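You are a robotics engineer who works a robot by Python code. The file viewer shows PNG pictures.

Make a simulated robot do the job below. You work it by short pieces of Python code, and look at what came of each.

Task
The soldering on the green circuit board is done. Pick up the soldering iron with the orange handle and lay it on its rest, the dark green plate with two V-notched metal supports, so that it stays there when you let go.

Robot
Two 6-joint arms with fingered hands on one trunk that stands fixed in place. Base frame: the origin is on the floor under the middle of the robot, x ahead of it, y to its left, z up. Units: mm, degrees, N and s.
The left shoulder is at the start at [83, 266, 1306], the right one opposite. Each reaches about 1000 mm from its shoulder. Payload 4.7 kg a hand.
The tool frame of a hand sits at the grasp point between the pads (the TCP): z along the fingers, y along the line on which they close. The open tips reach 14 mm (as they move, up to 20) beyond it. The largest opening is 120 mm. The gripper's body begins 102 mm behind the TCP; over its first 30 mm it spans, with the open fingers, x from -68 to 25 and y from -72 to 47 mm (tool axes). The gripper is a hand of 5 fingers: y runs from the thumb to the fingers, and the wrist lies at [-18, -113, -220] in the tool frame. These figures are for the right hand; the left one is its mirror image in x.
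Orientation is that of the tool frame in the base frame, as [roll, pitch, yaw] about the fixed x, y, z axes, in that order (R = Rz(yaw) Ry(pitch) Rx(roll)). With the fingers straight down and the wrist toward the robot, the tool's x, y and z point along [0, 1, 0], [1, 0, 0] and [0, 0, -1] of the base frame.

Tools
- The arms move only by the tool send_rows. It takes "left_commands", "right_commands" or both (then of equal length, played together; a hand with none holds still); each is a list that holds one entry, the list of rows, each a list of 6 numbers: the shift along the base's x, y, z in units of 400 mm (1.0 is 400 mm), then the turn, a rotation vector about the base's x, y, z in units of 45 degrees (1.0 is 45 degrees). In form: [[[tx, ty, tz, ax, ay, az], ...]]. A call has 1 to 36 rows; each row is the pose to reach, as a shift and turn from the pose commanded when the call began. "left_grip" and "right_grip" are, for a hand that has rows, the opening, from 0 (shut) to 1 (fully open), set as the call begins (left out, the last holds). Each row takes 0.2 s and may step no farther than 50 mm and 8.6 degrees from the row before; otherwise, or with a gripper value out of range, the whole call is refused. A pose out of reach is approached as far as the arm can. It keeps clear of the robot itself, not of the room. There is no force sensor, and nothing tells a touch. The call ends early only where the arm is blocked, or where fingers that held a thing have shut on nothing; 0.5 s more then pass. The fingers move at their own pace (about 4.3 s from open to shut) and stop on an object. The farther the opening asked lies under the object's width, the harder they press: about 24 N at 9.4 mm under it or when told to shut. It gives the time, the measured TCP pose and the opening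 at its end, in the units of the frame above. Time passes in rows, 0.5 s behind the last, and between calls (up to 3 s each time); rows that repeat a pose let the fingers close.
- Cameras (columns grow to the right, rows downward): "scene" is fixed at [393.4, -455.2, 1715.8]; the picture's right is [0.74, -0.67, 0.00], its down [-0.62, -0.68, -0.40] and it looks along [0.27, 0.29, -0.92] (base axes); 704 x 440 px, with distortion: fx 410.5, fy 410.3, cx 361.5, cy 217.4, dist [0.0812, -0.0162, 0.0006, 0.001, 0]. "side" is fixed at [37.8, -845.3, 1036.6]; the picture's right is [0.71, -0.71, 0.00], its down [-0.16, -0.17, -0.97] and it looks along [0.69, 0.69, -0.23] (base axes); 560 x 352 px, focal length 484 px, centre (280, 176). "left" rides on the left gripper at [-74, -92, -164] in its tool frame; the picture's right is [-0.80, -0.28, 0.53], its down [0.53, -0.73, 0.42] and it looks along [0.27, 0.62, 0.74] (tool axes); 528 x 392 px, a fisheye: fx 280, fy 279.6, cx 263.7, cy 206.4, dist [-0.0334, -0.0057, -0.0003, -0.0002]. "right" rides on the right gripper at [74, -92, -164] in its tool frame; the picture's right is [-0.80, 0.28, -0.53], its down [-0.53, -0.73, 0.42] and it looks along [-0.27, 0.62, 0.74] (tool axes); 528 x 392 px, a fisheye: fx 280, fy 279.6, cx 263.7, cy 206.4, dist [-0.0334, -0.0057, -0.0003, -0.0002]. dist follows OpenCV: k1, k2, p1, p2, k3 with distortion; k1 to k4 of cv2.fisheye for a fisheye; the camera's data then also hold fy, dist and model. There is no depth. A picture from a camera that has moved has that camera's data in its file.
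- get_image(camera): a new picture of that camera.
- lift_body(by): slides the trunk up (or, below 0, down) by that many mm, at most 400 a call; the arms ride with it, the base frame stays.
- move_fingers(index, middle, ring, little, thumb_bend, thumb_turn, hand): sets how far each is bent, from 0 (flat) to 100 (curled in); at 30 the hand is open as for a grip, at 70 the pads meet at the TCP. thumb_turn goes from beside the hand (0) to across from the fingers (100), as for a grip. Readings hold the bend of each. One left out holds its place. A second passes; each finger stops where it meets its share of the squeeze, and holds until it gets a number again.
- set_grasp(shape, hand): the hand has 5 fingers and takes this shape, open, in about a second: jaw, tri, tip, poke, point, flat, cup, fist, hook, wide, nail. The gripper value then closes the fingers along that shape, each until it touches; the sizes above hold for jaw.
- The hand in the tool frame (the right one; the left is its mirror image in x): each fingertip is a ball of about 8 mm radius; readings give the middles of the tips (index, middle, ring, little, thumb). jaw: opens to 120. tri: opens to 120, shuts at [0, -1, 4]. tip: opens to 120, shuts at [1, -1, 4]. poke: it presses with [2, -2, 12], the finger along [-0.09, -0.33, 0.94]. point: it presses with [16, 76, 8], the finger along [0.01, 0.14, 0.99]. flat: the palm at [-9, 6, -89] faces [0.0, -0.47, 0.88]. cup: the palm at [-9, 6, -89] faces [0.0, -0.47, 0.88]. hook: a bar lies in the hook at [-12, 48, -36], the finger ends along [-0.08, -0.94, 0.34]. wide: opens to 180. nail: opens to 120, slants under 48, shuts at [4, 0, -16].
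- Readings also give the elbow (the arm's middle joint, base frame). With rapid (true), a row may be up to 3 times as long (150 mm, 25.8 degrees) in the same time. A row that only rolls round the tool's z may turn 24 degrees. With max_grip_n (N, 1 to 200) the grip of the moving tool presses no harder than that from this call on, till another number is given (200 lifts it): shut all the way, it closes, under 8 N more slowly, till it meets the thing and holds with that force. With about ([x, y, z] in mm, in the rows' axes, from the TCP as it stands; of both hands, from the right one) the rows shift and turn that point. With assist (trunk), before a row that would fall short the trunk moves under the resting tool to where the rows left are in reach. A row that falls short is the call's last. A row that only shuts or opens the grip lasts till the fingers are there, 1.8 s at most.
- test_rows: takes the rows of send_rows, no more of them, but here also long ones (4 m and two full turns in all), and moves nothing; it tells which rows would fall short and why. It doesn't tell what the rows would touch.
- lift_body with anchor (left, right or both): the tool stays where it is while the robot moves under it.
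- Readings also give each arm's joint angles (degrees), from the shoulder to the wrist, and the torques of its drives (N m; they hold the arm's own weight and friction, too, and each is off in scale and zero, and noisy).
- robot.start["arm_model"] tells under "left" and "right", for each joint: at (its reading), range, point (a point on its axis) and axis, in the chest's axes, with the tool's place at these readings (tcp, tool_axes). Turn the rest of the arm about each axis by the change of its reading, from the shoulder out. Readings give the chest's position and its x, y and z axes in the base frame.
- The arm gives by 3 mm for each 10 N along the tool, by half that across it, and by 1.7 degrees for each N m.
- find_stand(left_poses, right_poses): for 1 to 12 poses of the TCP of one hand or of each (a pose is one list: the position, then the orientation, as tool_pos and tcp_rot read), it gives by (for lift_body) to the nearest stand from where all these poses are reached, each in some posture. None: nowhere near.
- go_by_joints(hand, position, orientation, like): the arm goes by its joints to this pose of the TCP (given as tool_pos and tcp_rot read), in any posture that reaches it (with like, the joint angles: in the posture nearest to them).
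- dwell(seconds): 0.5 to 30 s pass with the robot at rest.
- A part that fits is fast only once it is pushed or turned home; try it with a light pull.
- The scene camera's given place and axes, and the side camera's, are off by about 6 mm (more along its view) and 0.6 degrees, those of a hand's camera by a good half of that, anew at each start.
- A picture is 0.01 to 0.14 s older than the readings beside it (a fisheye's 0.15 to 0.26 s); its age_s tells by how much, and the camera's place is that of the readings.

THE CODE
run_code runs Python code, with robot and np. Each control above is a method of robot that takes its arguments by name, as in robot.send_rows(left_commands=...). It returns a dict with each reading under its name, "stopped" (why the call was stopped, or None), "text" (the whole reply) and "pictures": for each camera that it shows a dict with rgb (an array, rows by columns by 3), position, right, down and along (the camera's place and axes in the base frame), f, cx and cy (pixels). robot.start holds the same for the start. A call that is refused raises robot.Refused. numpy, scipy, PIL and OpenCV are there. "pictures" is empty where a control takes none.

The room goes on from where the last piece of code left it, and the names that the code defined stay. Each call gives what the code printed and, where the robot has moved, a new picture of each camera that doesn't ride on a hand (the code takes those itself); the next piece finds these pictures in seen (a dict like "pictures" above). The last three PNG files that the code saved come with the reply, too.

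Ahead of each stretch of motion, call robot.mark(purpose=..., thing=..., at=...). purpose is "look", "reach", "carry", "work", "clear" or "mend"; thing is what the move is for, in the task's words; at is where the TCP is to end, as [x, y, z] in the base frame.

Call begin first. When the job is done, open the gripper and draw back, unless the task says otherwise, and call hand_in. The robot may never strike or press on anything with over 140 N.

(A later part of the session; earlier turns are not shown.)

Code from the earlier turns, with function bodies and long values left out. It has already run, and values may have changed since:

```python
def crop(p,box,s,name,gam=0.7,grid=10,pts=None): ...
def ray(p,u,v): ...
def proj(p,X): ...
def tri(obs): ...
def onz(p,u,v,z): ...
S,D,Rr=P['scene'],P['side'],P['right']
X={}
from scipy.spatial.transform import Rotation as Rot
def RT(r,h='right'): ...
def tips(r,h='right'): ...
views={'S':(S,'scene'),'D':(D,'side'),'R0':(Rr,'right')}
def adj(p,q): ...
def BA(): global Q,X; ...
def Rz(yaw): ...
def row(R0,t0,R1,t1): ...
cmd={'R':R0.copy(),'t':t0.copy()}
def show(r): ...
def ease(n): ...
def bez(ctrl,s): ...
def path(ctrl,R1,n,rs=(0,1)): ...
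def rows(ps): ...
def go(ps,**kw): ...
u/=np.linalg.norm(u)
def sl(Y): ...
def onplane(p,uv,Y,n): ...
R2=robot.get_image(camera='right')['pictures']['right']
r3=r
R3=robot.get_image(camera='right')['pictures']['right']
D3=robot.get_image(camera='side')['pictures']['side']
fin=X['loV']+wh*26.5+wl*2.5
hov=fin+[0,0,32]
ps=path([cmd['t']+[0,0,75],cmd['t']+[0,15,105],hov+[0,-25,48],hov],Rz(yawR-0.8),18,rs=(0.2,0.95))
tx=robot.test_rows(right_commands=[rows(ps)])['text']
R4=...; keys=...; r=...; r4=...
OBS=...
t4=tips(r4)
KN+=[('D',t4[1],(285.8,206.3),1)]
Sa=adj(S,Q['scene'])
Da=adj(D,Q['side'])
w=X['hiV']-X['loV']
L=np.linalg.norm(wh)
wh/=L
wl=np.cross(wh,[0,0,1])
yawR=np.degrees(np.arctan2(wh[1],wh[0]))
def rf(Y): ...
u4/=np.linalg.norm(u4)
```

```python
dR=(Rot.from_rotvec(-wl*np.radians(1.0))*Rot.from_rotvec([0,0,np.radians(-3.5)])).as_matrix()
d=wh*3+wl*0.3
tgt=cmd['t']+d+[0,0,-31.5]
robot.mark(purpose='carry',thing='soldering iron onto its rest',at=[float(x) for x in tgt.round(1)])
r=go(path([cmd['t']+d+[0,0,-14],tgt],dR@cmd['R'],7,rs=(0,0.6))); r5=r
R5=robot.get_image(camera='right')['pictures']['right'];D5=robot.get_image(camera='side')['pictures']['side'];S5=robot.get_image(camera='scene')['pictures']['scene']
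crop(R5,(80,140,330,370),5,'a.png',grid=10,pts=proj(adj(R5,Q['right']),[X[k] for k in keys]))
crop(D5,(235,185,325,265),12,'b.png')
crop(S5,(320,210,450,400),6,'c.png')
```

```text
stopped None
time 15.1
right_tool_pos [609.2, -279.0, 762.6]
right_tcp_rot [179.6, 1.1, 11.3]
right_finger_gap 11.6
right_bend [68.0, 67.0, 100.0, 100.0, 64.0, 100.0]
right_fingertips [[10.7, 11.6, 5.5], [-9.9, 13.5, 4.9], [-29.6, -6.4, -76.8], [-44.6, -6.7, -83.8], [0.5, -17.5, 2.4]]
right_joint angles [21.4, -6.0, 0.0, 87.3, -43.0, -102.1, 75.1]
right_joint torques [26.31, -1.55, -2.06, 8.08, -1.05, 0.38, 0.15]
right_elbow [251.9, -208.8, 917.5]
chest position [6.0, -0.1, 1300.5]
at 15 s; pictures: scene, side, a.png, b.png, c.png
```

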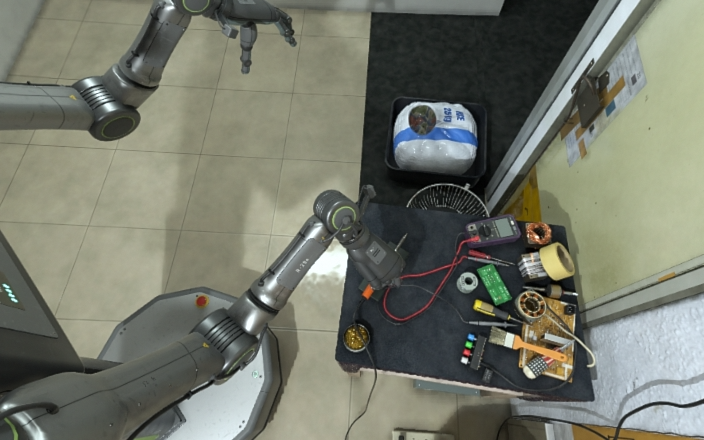

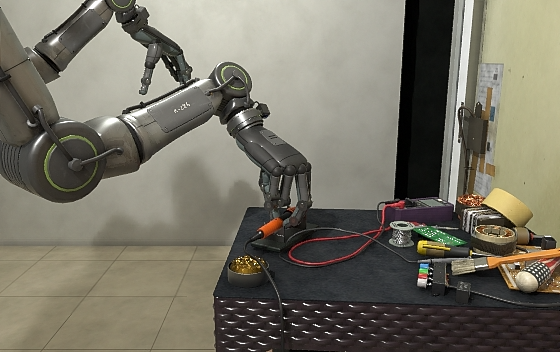

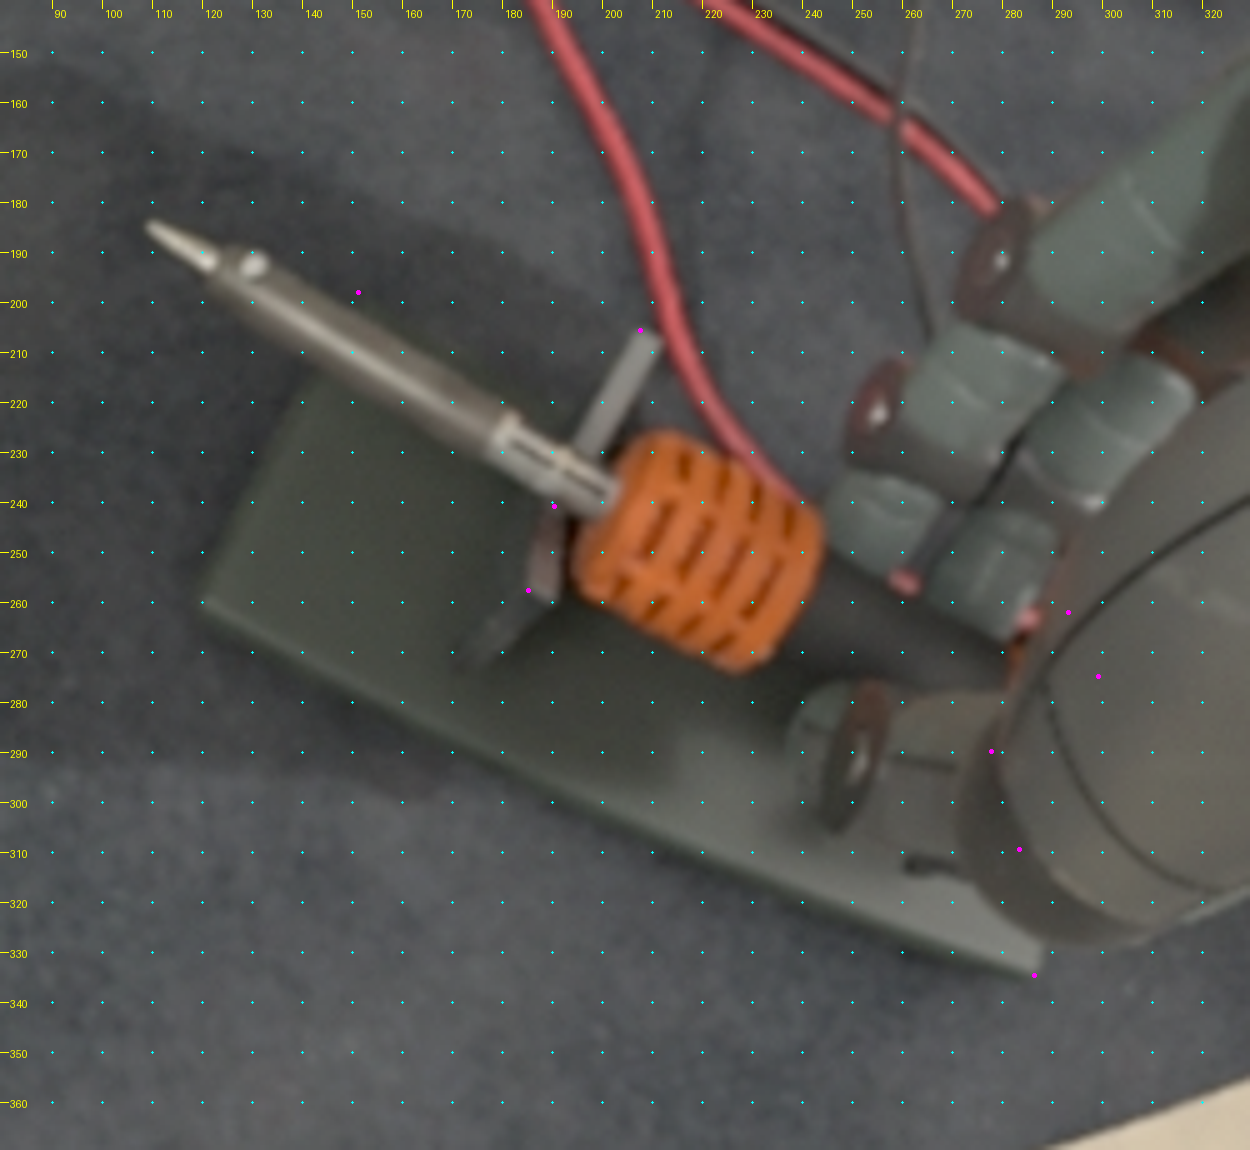

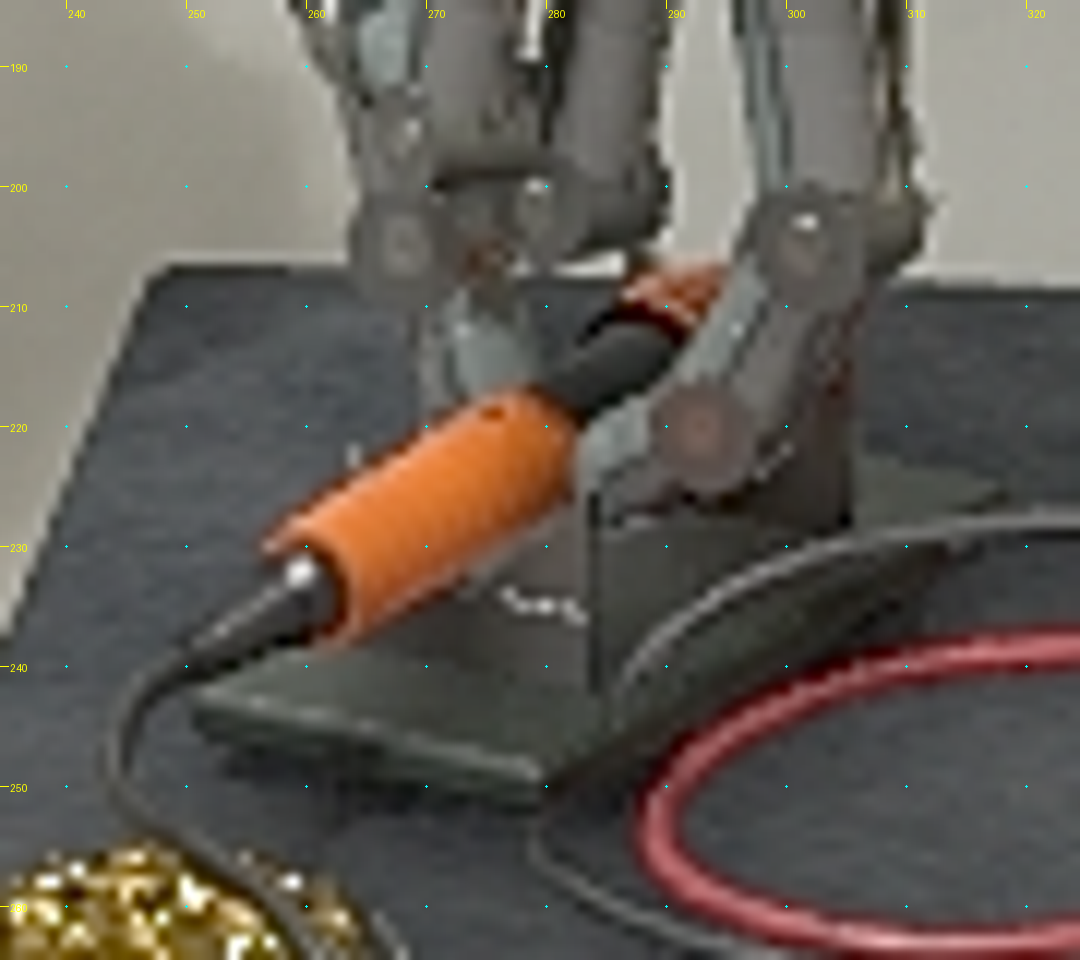

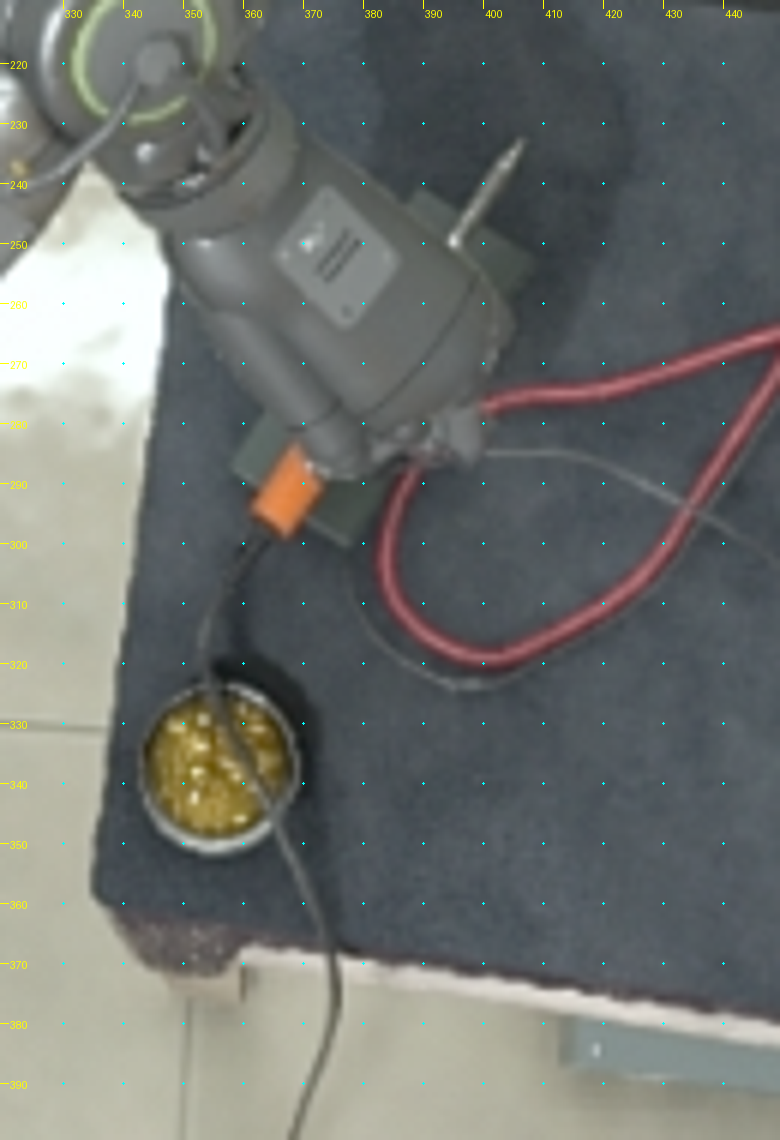

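```python
b5=tri([(Sa,364.2,297.2),(Da,260,233.3)])[0];t5=tri([(Sa,406.7,232.5),(adj(R5,Q['right']),109.2,184.6)])[0];print(rf(b5),rf(t5))
robot.mark(purpose='clear',thing='soldering iron on its rest',at=[float(x) for x in cmd['t'].round(1)])
r=go([(cmd['R'],cmd['t'])],right_grip=0.36); r6=r
R6=robot.get_image(camera='right')['pictures']['right'];D6=robot.get_image(camera='side')['pictures']['side'];S6=robot.get_image(camera='scene')['pictures']['scene']
crop(R6,(80,140,330,370),5,'a.png',grid=10)
crop(D6,(235,185,325,265),12,'b.png')
```

```text
[-44.8  -0.3 758. ] [147.5   2.6 763.1]
stopped None
time 16.9
right_tool_pos [609.2, -279.0, 762.4]
right_tcp_rot [179.6, 1.2, 11.2]
right_finger_gap 42.7
right_bend [56.0, 56.0, 96.0, 96.0, 56.0, 100.0]
right_fingertips [[11.0, 29.5, 5.2], [-10.6, 29.9, 4.7], [-28.9, -9.4, -66.6], [-42.9, -9.1, -74.2], [0.8, -30.9, 4.0]]
right_joint angles [21.5, -6.0, 0.0, 87.3, -43.0, -102.1, 75.2]
right_joint torques [26.67, -0.59, -1.83, 8.51, -1.1, 0.34, 0.07]
right_elbow [251.9, -208.8, 917.5]
chest position [6.0, -0.2, 1300.4]
at 17 s; pictures: scene, side, a.png, b.png
```

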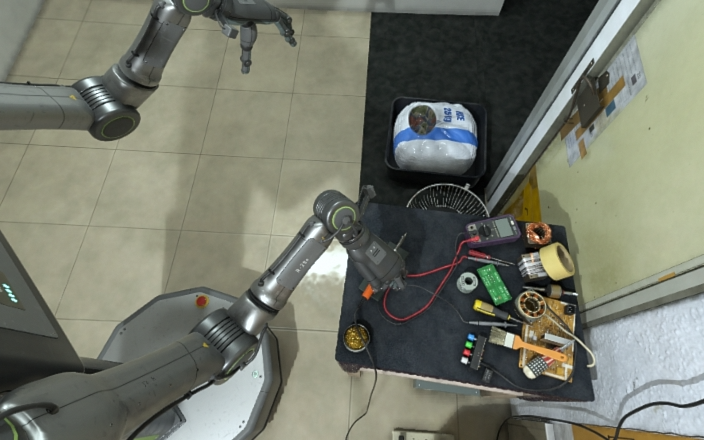

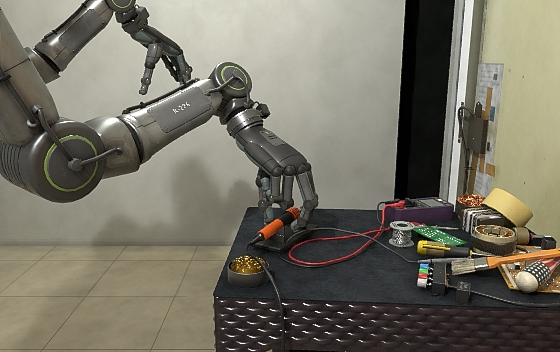

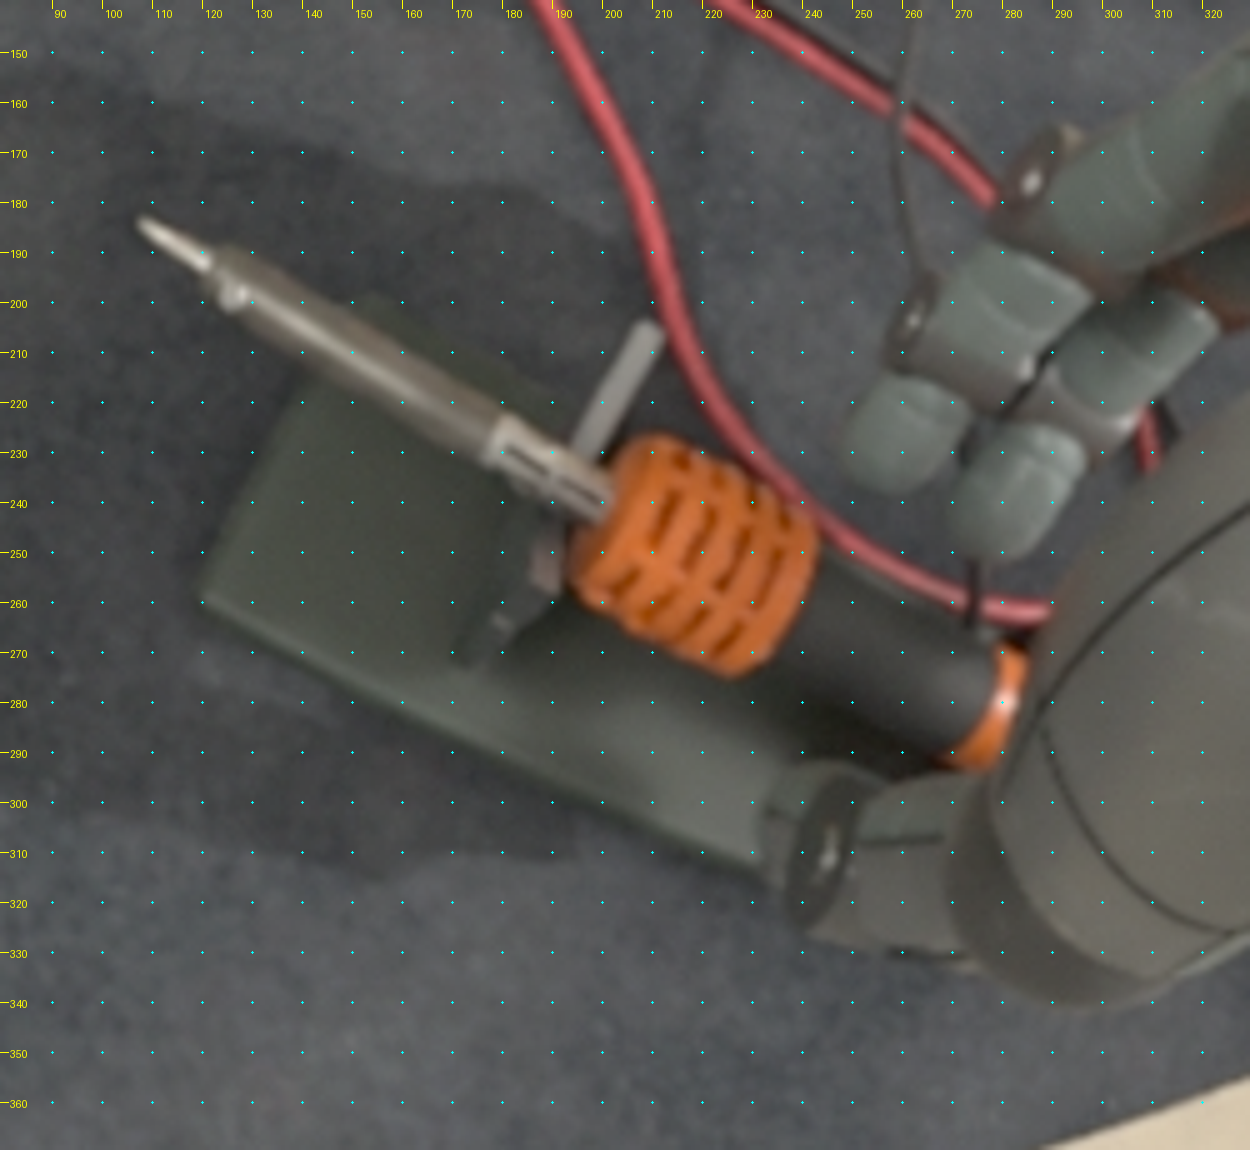

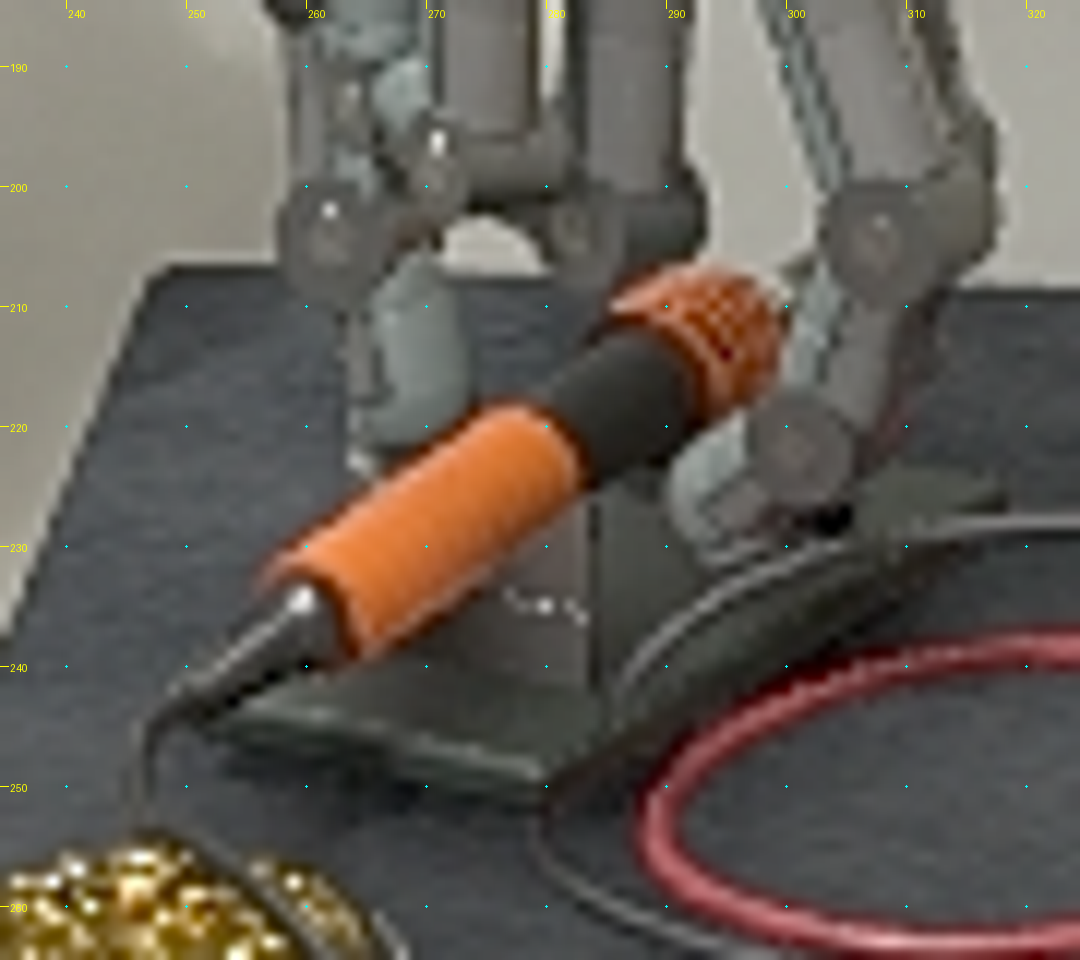

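```python
end=np.array([490,-370,905.])
ps=path([cmd['t']+[0,0,80],cmd['t']+[-10,-10,130],end],Rz(50),14,rs=(0.25,1))
tx=robot.test_rows(right_commands=[rows(ps)])['text'];print(tx)
if tx.startswith('every row'):
    robot.mark(purpose='clear',thing='soldering iron on its rest',at=[float(x) for x in end])
    r=go(ps,right_grip=1.0); r7=r
    R7=robot.get_image(camera='right')['pictures']['right'];D7=robot.get_image(camera='side')['pictures']['side'];S7=robot.get_image(camera='scene')['pictures']['scene']
    crop(R7,(0,60,300,392),4,'a.png',grid=20)
    crop(D7,(235,185,325,265),12,'b.png')
    crop(S7,(330,190,610,430),4,'c.png',grid=0,gam=1)
```

```text
every row is in reach
right fingertips at the last pose, as now bent (base frame): [[520.0, -380.0, 900.0], [507.0, -396.0, 900.0], [465.0, -386.0, 971.0], [456.0, -396.0, 979.0], [466.0, -349.0, 901.0]]
stopped None
time 20.2
right_tool_pos [490.1, -370.9, 905.0]
right_tcp_rot [179.9, -0.1, 50.0]
right_finger_gap 115.0
right_bend [30.0, 30.0, 95.0, 96.0, 32.0, 97.0]
right_fingertips [[11.7, 66.0, 4.4], [-9.8, 69.0, 3.9], [-28.6, -10.0, -65.5], [-42.9, -9.1, -74.2], [0.4, -68.7, 2.1]]
right_joint angles [7.7, 14.4, 0.0, 134.6, -11.3, -113.7, 36.9]
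right_joint torques [16.42, 9.46, -2.19, 6.86, -0.63, 0.84, 0.07]
right_elbow [164.7, -371.6, 894.9]
chest position [4.0, -0.5, 1302.2]
at 20 s; pictures: scene, side, a.png, b.png, c.png
```

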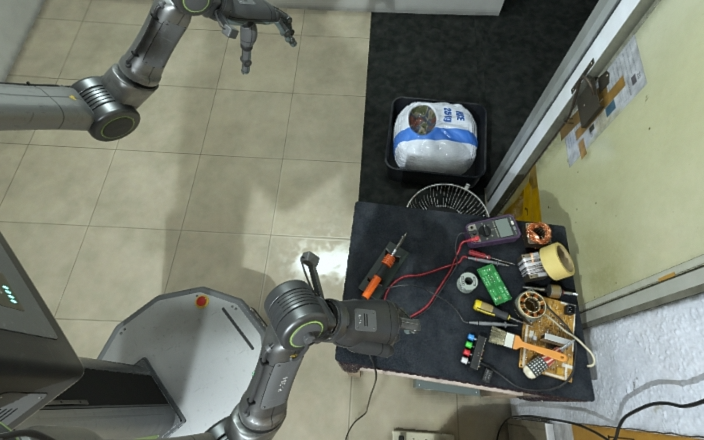

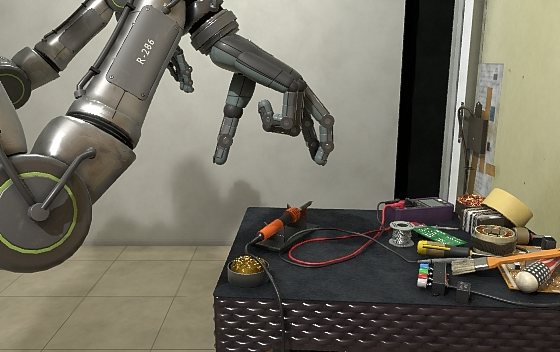

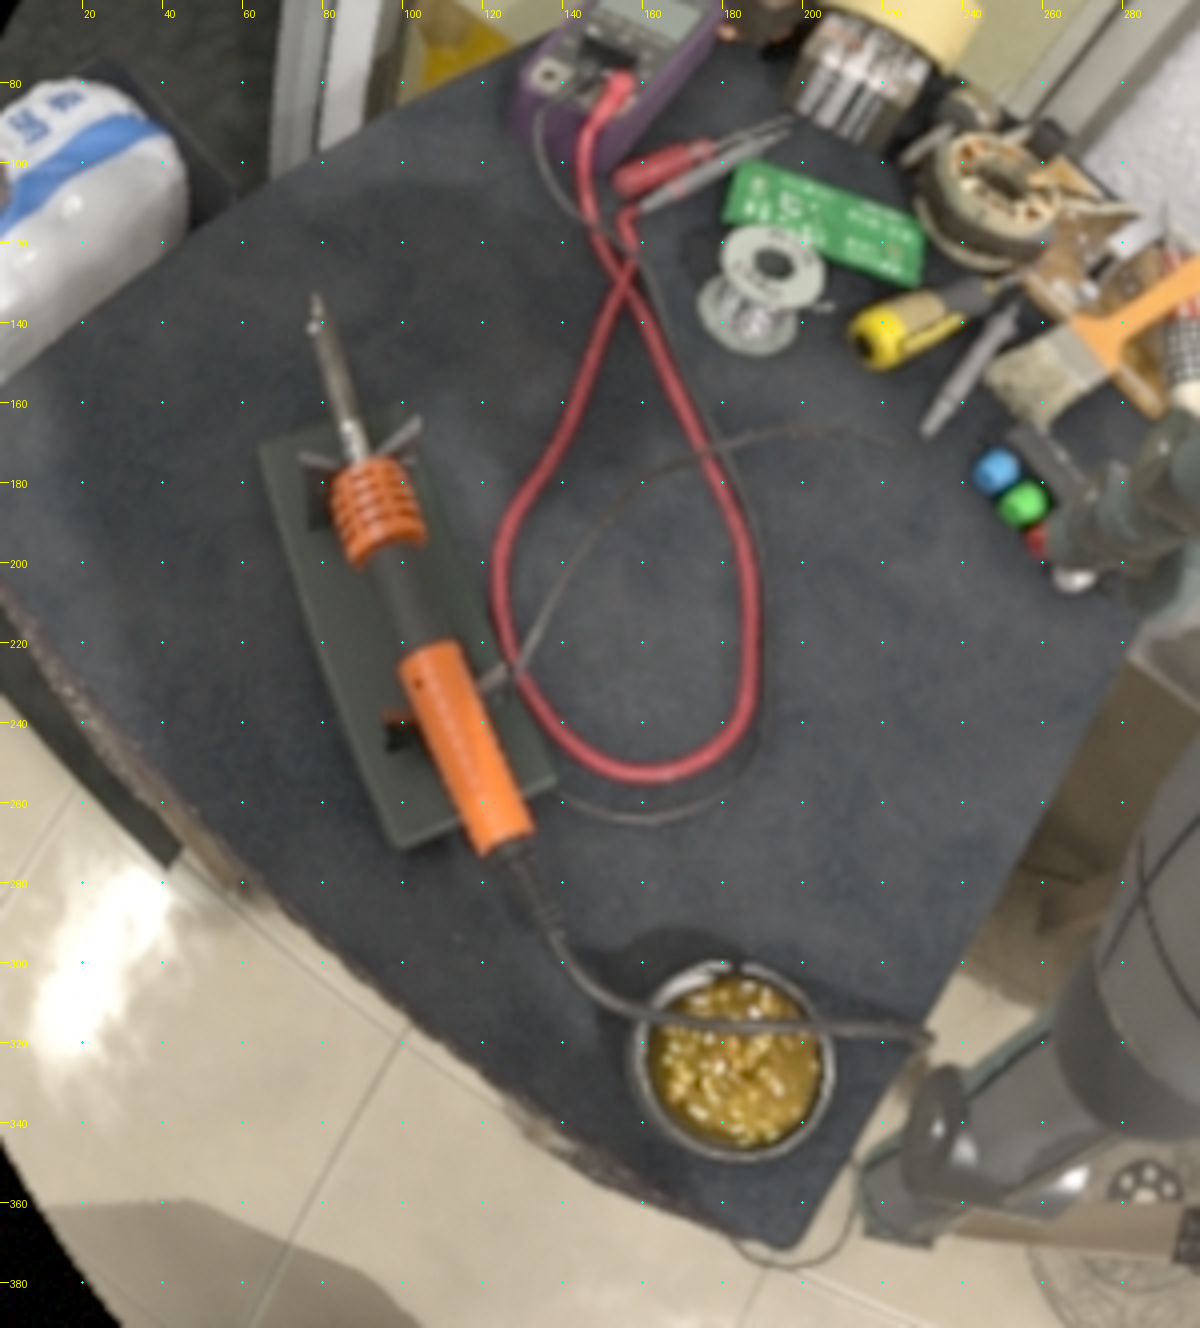

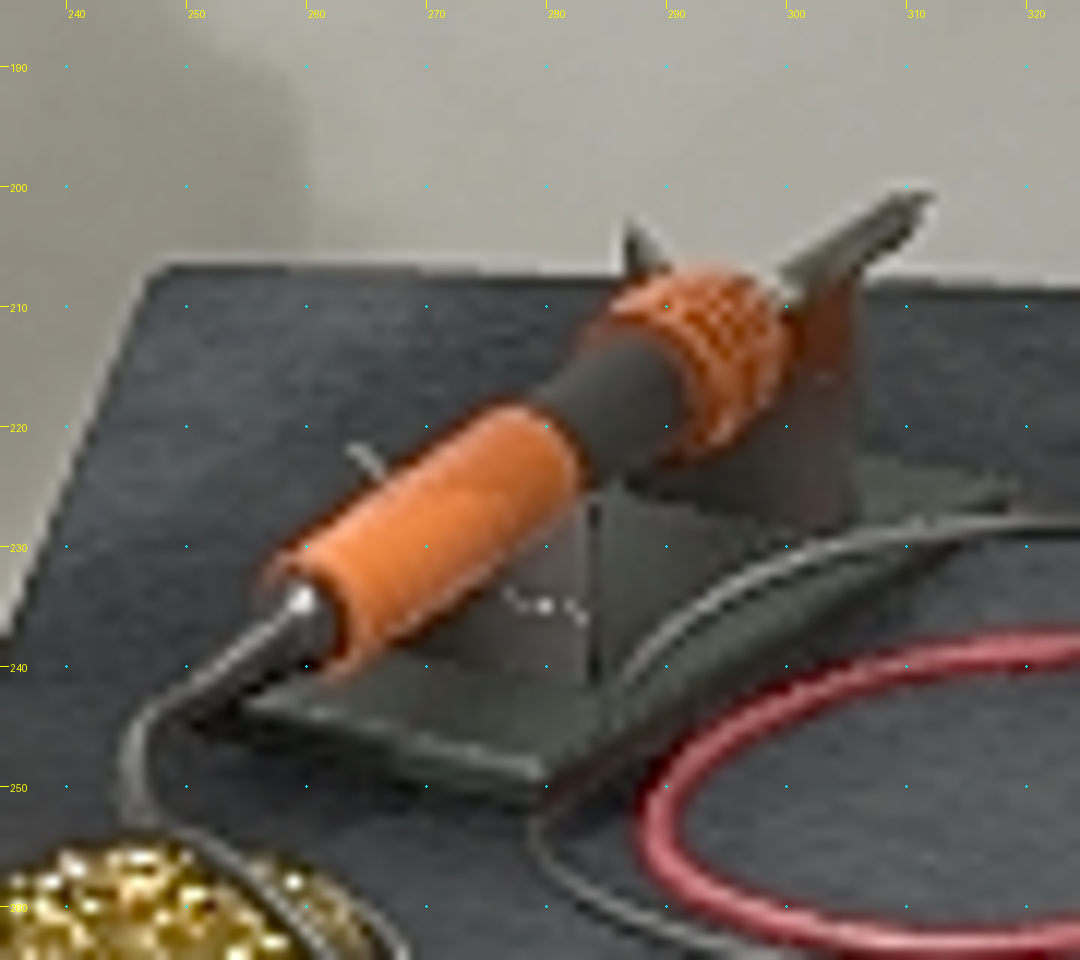

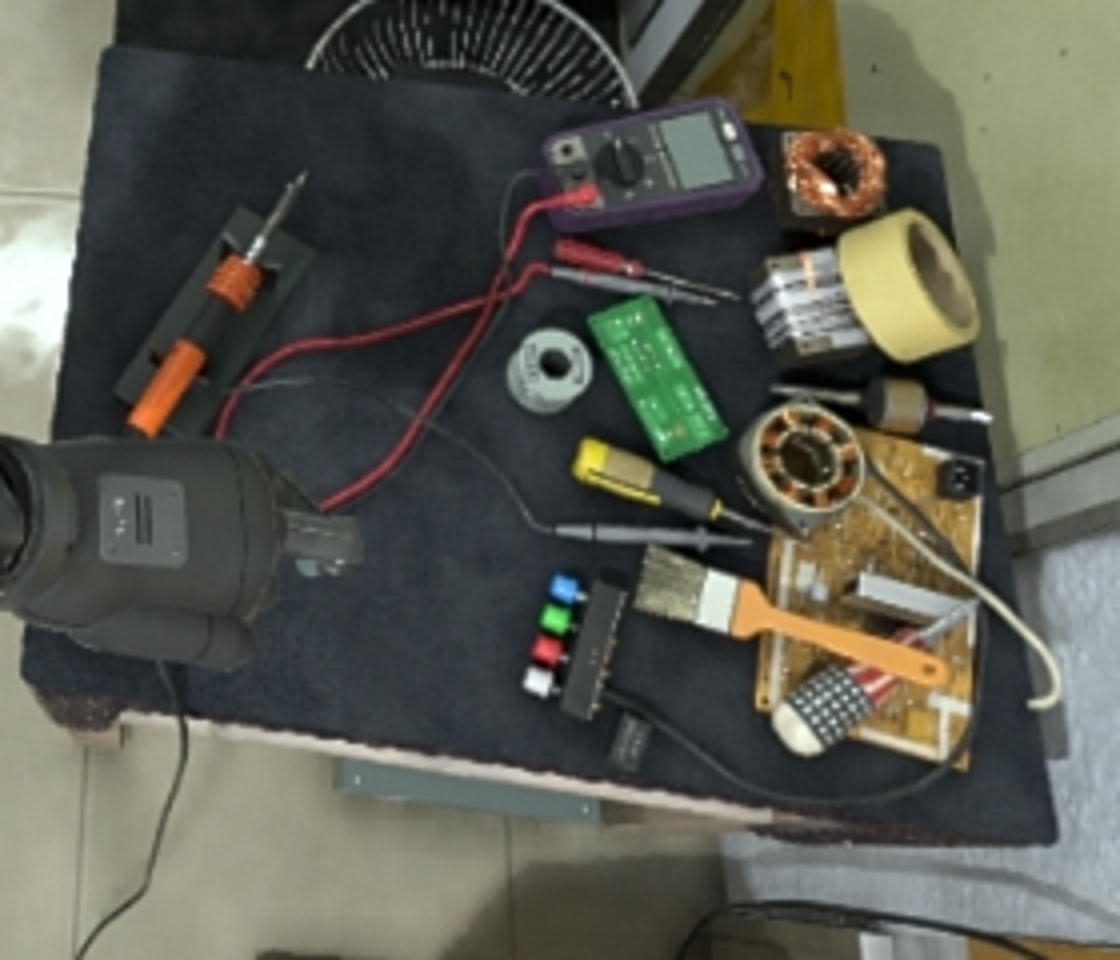

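```python
R7a=adj(R7,Q['right'])
T,e=tri([(Sa,406.3,232.3),(Da,312.3,200.7),(R7a,78.3,133),(adj(R6,Q['right']),107.5,184)]);print(rf(T),e)
B,e=tri([(Sa,364.5,297),(Da,260,235.6),(R7a,126,270.5)]);print(rf(B),e)
a,b=rf(B),rf(T)
for x in (1.7,82.7): print(a+(b-a)*(x-a[0])/(b[0]-a[0]))
crop(R7,(55,125,125,215),11,'a.png',pts=proj(R7a,[X[k] for k in ('hiV','hiL','hiR')]))
Lc=robot.get_image(camera='left')['pictures']['left'];c=proj(Lc,X['hiV'])[0].astype(int);print(c)
crop(Lc,(max(c[0]-45,0),max(c[1]-45,0),min(c[0]+45,528),min(c[1]+60,392)),9,'b.png')
```

```text
[147.6   2.1 762.7] [[0.1, 0.3], [0.0, 0.2], [-0.4, -1.0], [0.6, 1.1]]
[-45.2  -0.2 754.2] [[-0.2, 0.7], [-0.3, -0.0], [-0.7, -1.6]]
[  1.7          0.3594917  756.26768672]
[ 82.7          1.32577801 759.83874481]
[591 144]
Traceback (most recent call last):
  File "code17", line 9, in <module>
    crop(Lc,(max(c[0]-45,0),max(c[1]-45,0),min(c[0]+45,528),min(c[1]+60,392)),9,'b.png')
    ~~~~^^^^^^^^^^^^^^^^^^^^^^^^^^^^^^^^^^^^^^^^^^^^^^^^^^^^^^^^^^^^^^^^^^^^^^^^^^^^^^^^
  File "code2", line 5, in crop
    im=Image.fromarray(a).crop(box); im=im.resize((im.width*s,im.height*s),Image.BICUBIC)
ValueError: Coordinate 'right' is less than 'left'
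at 20 s; pictures: a.png
```

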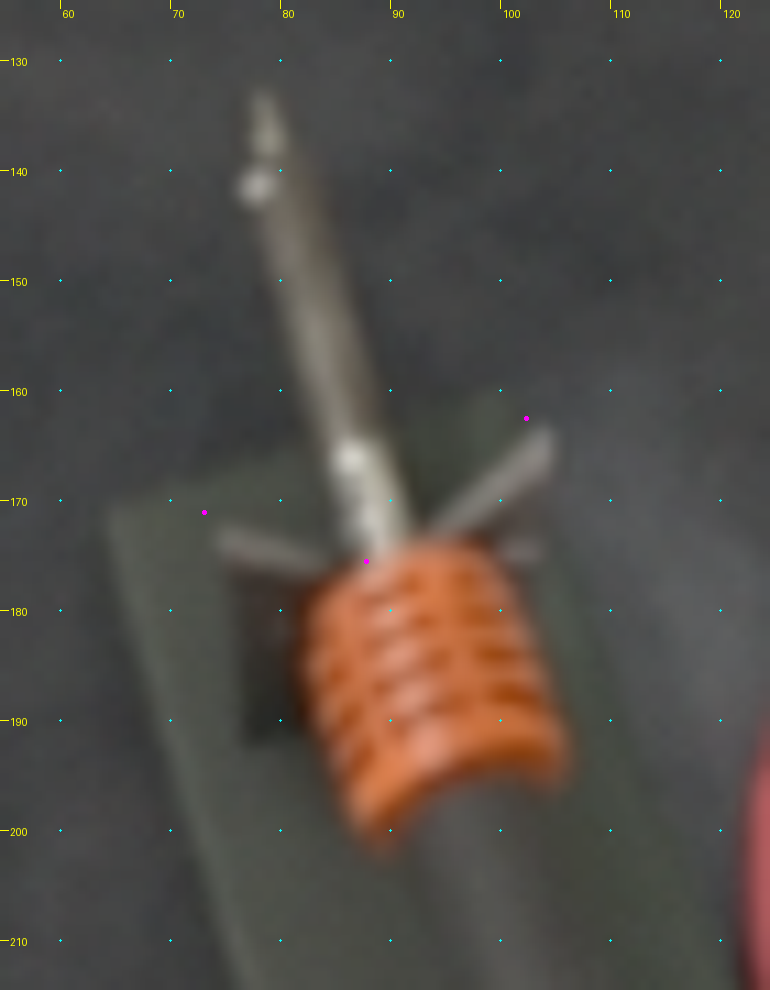

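Request:
hand_in()

```text
Handed in.
```

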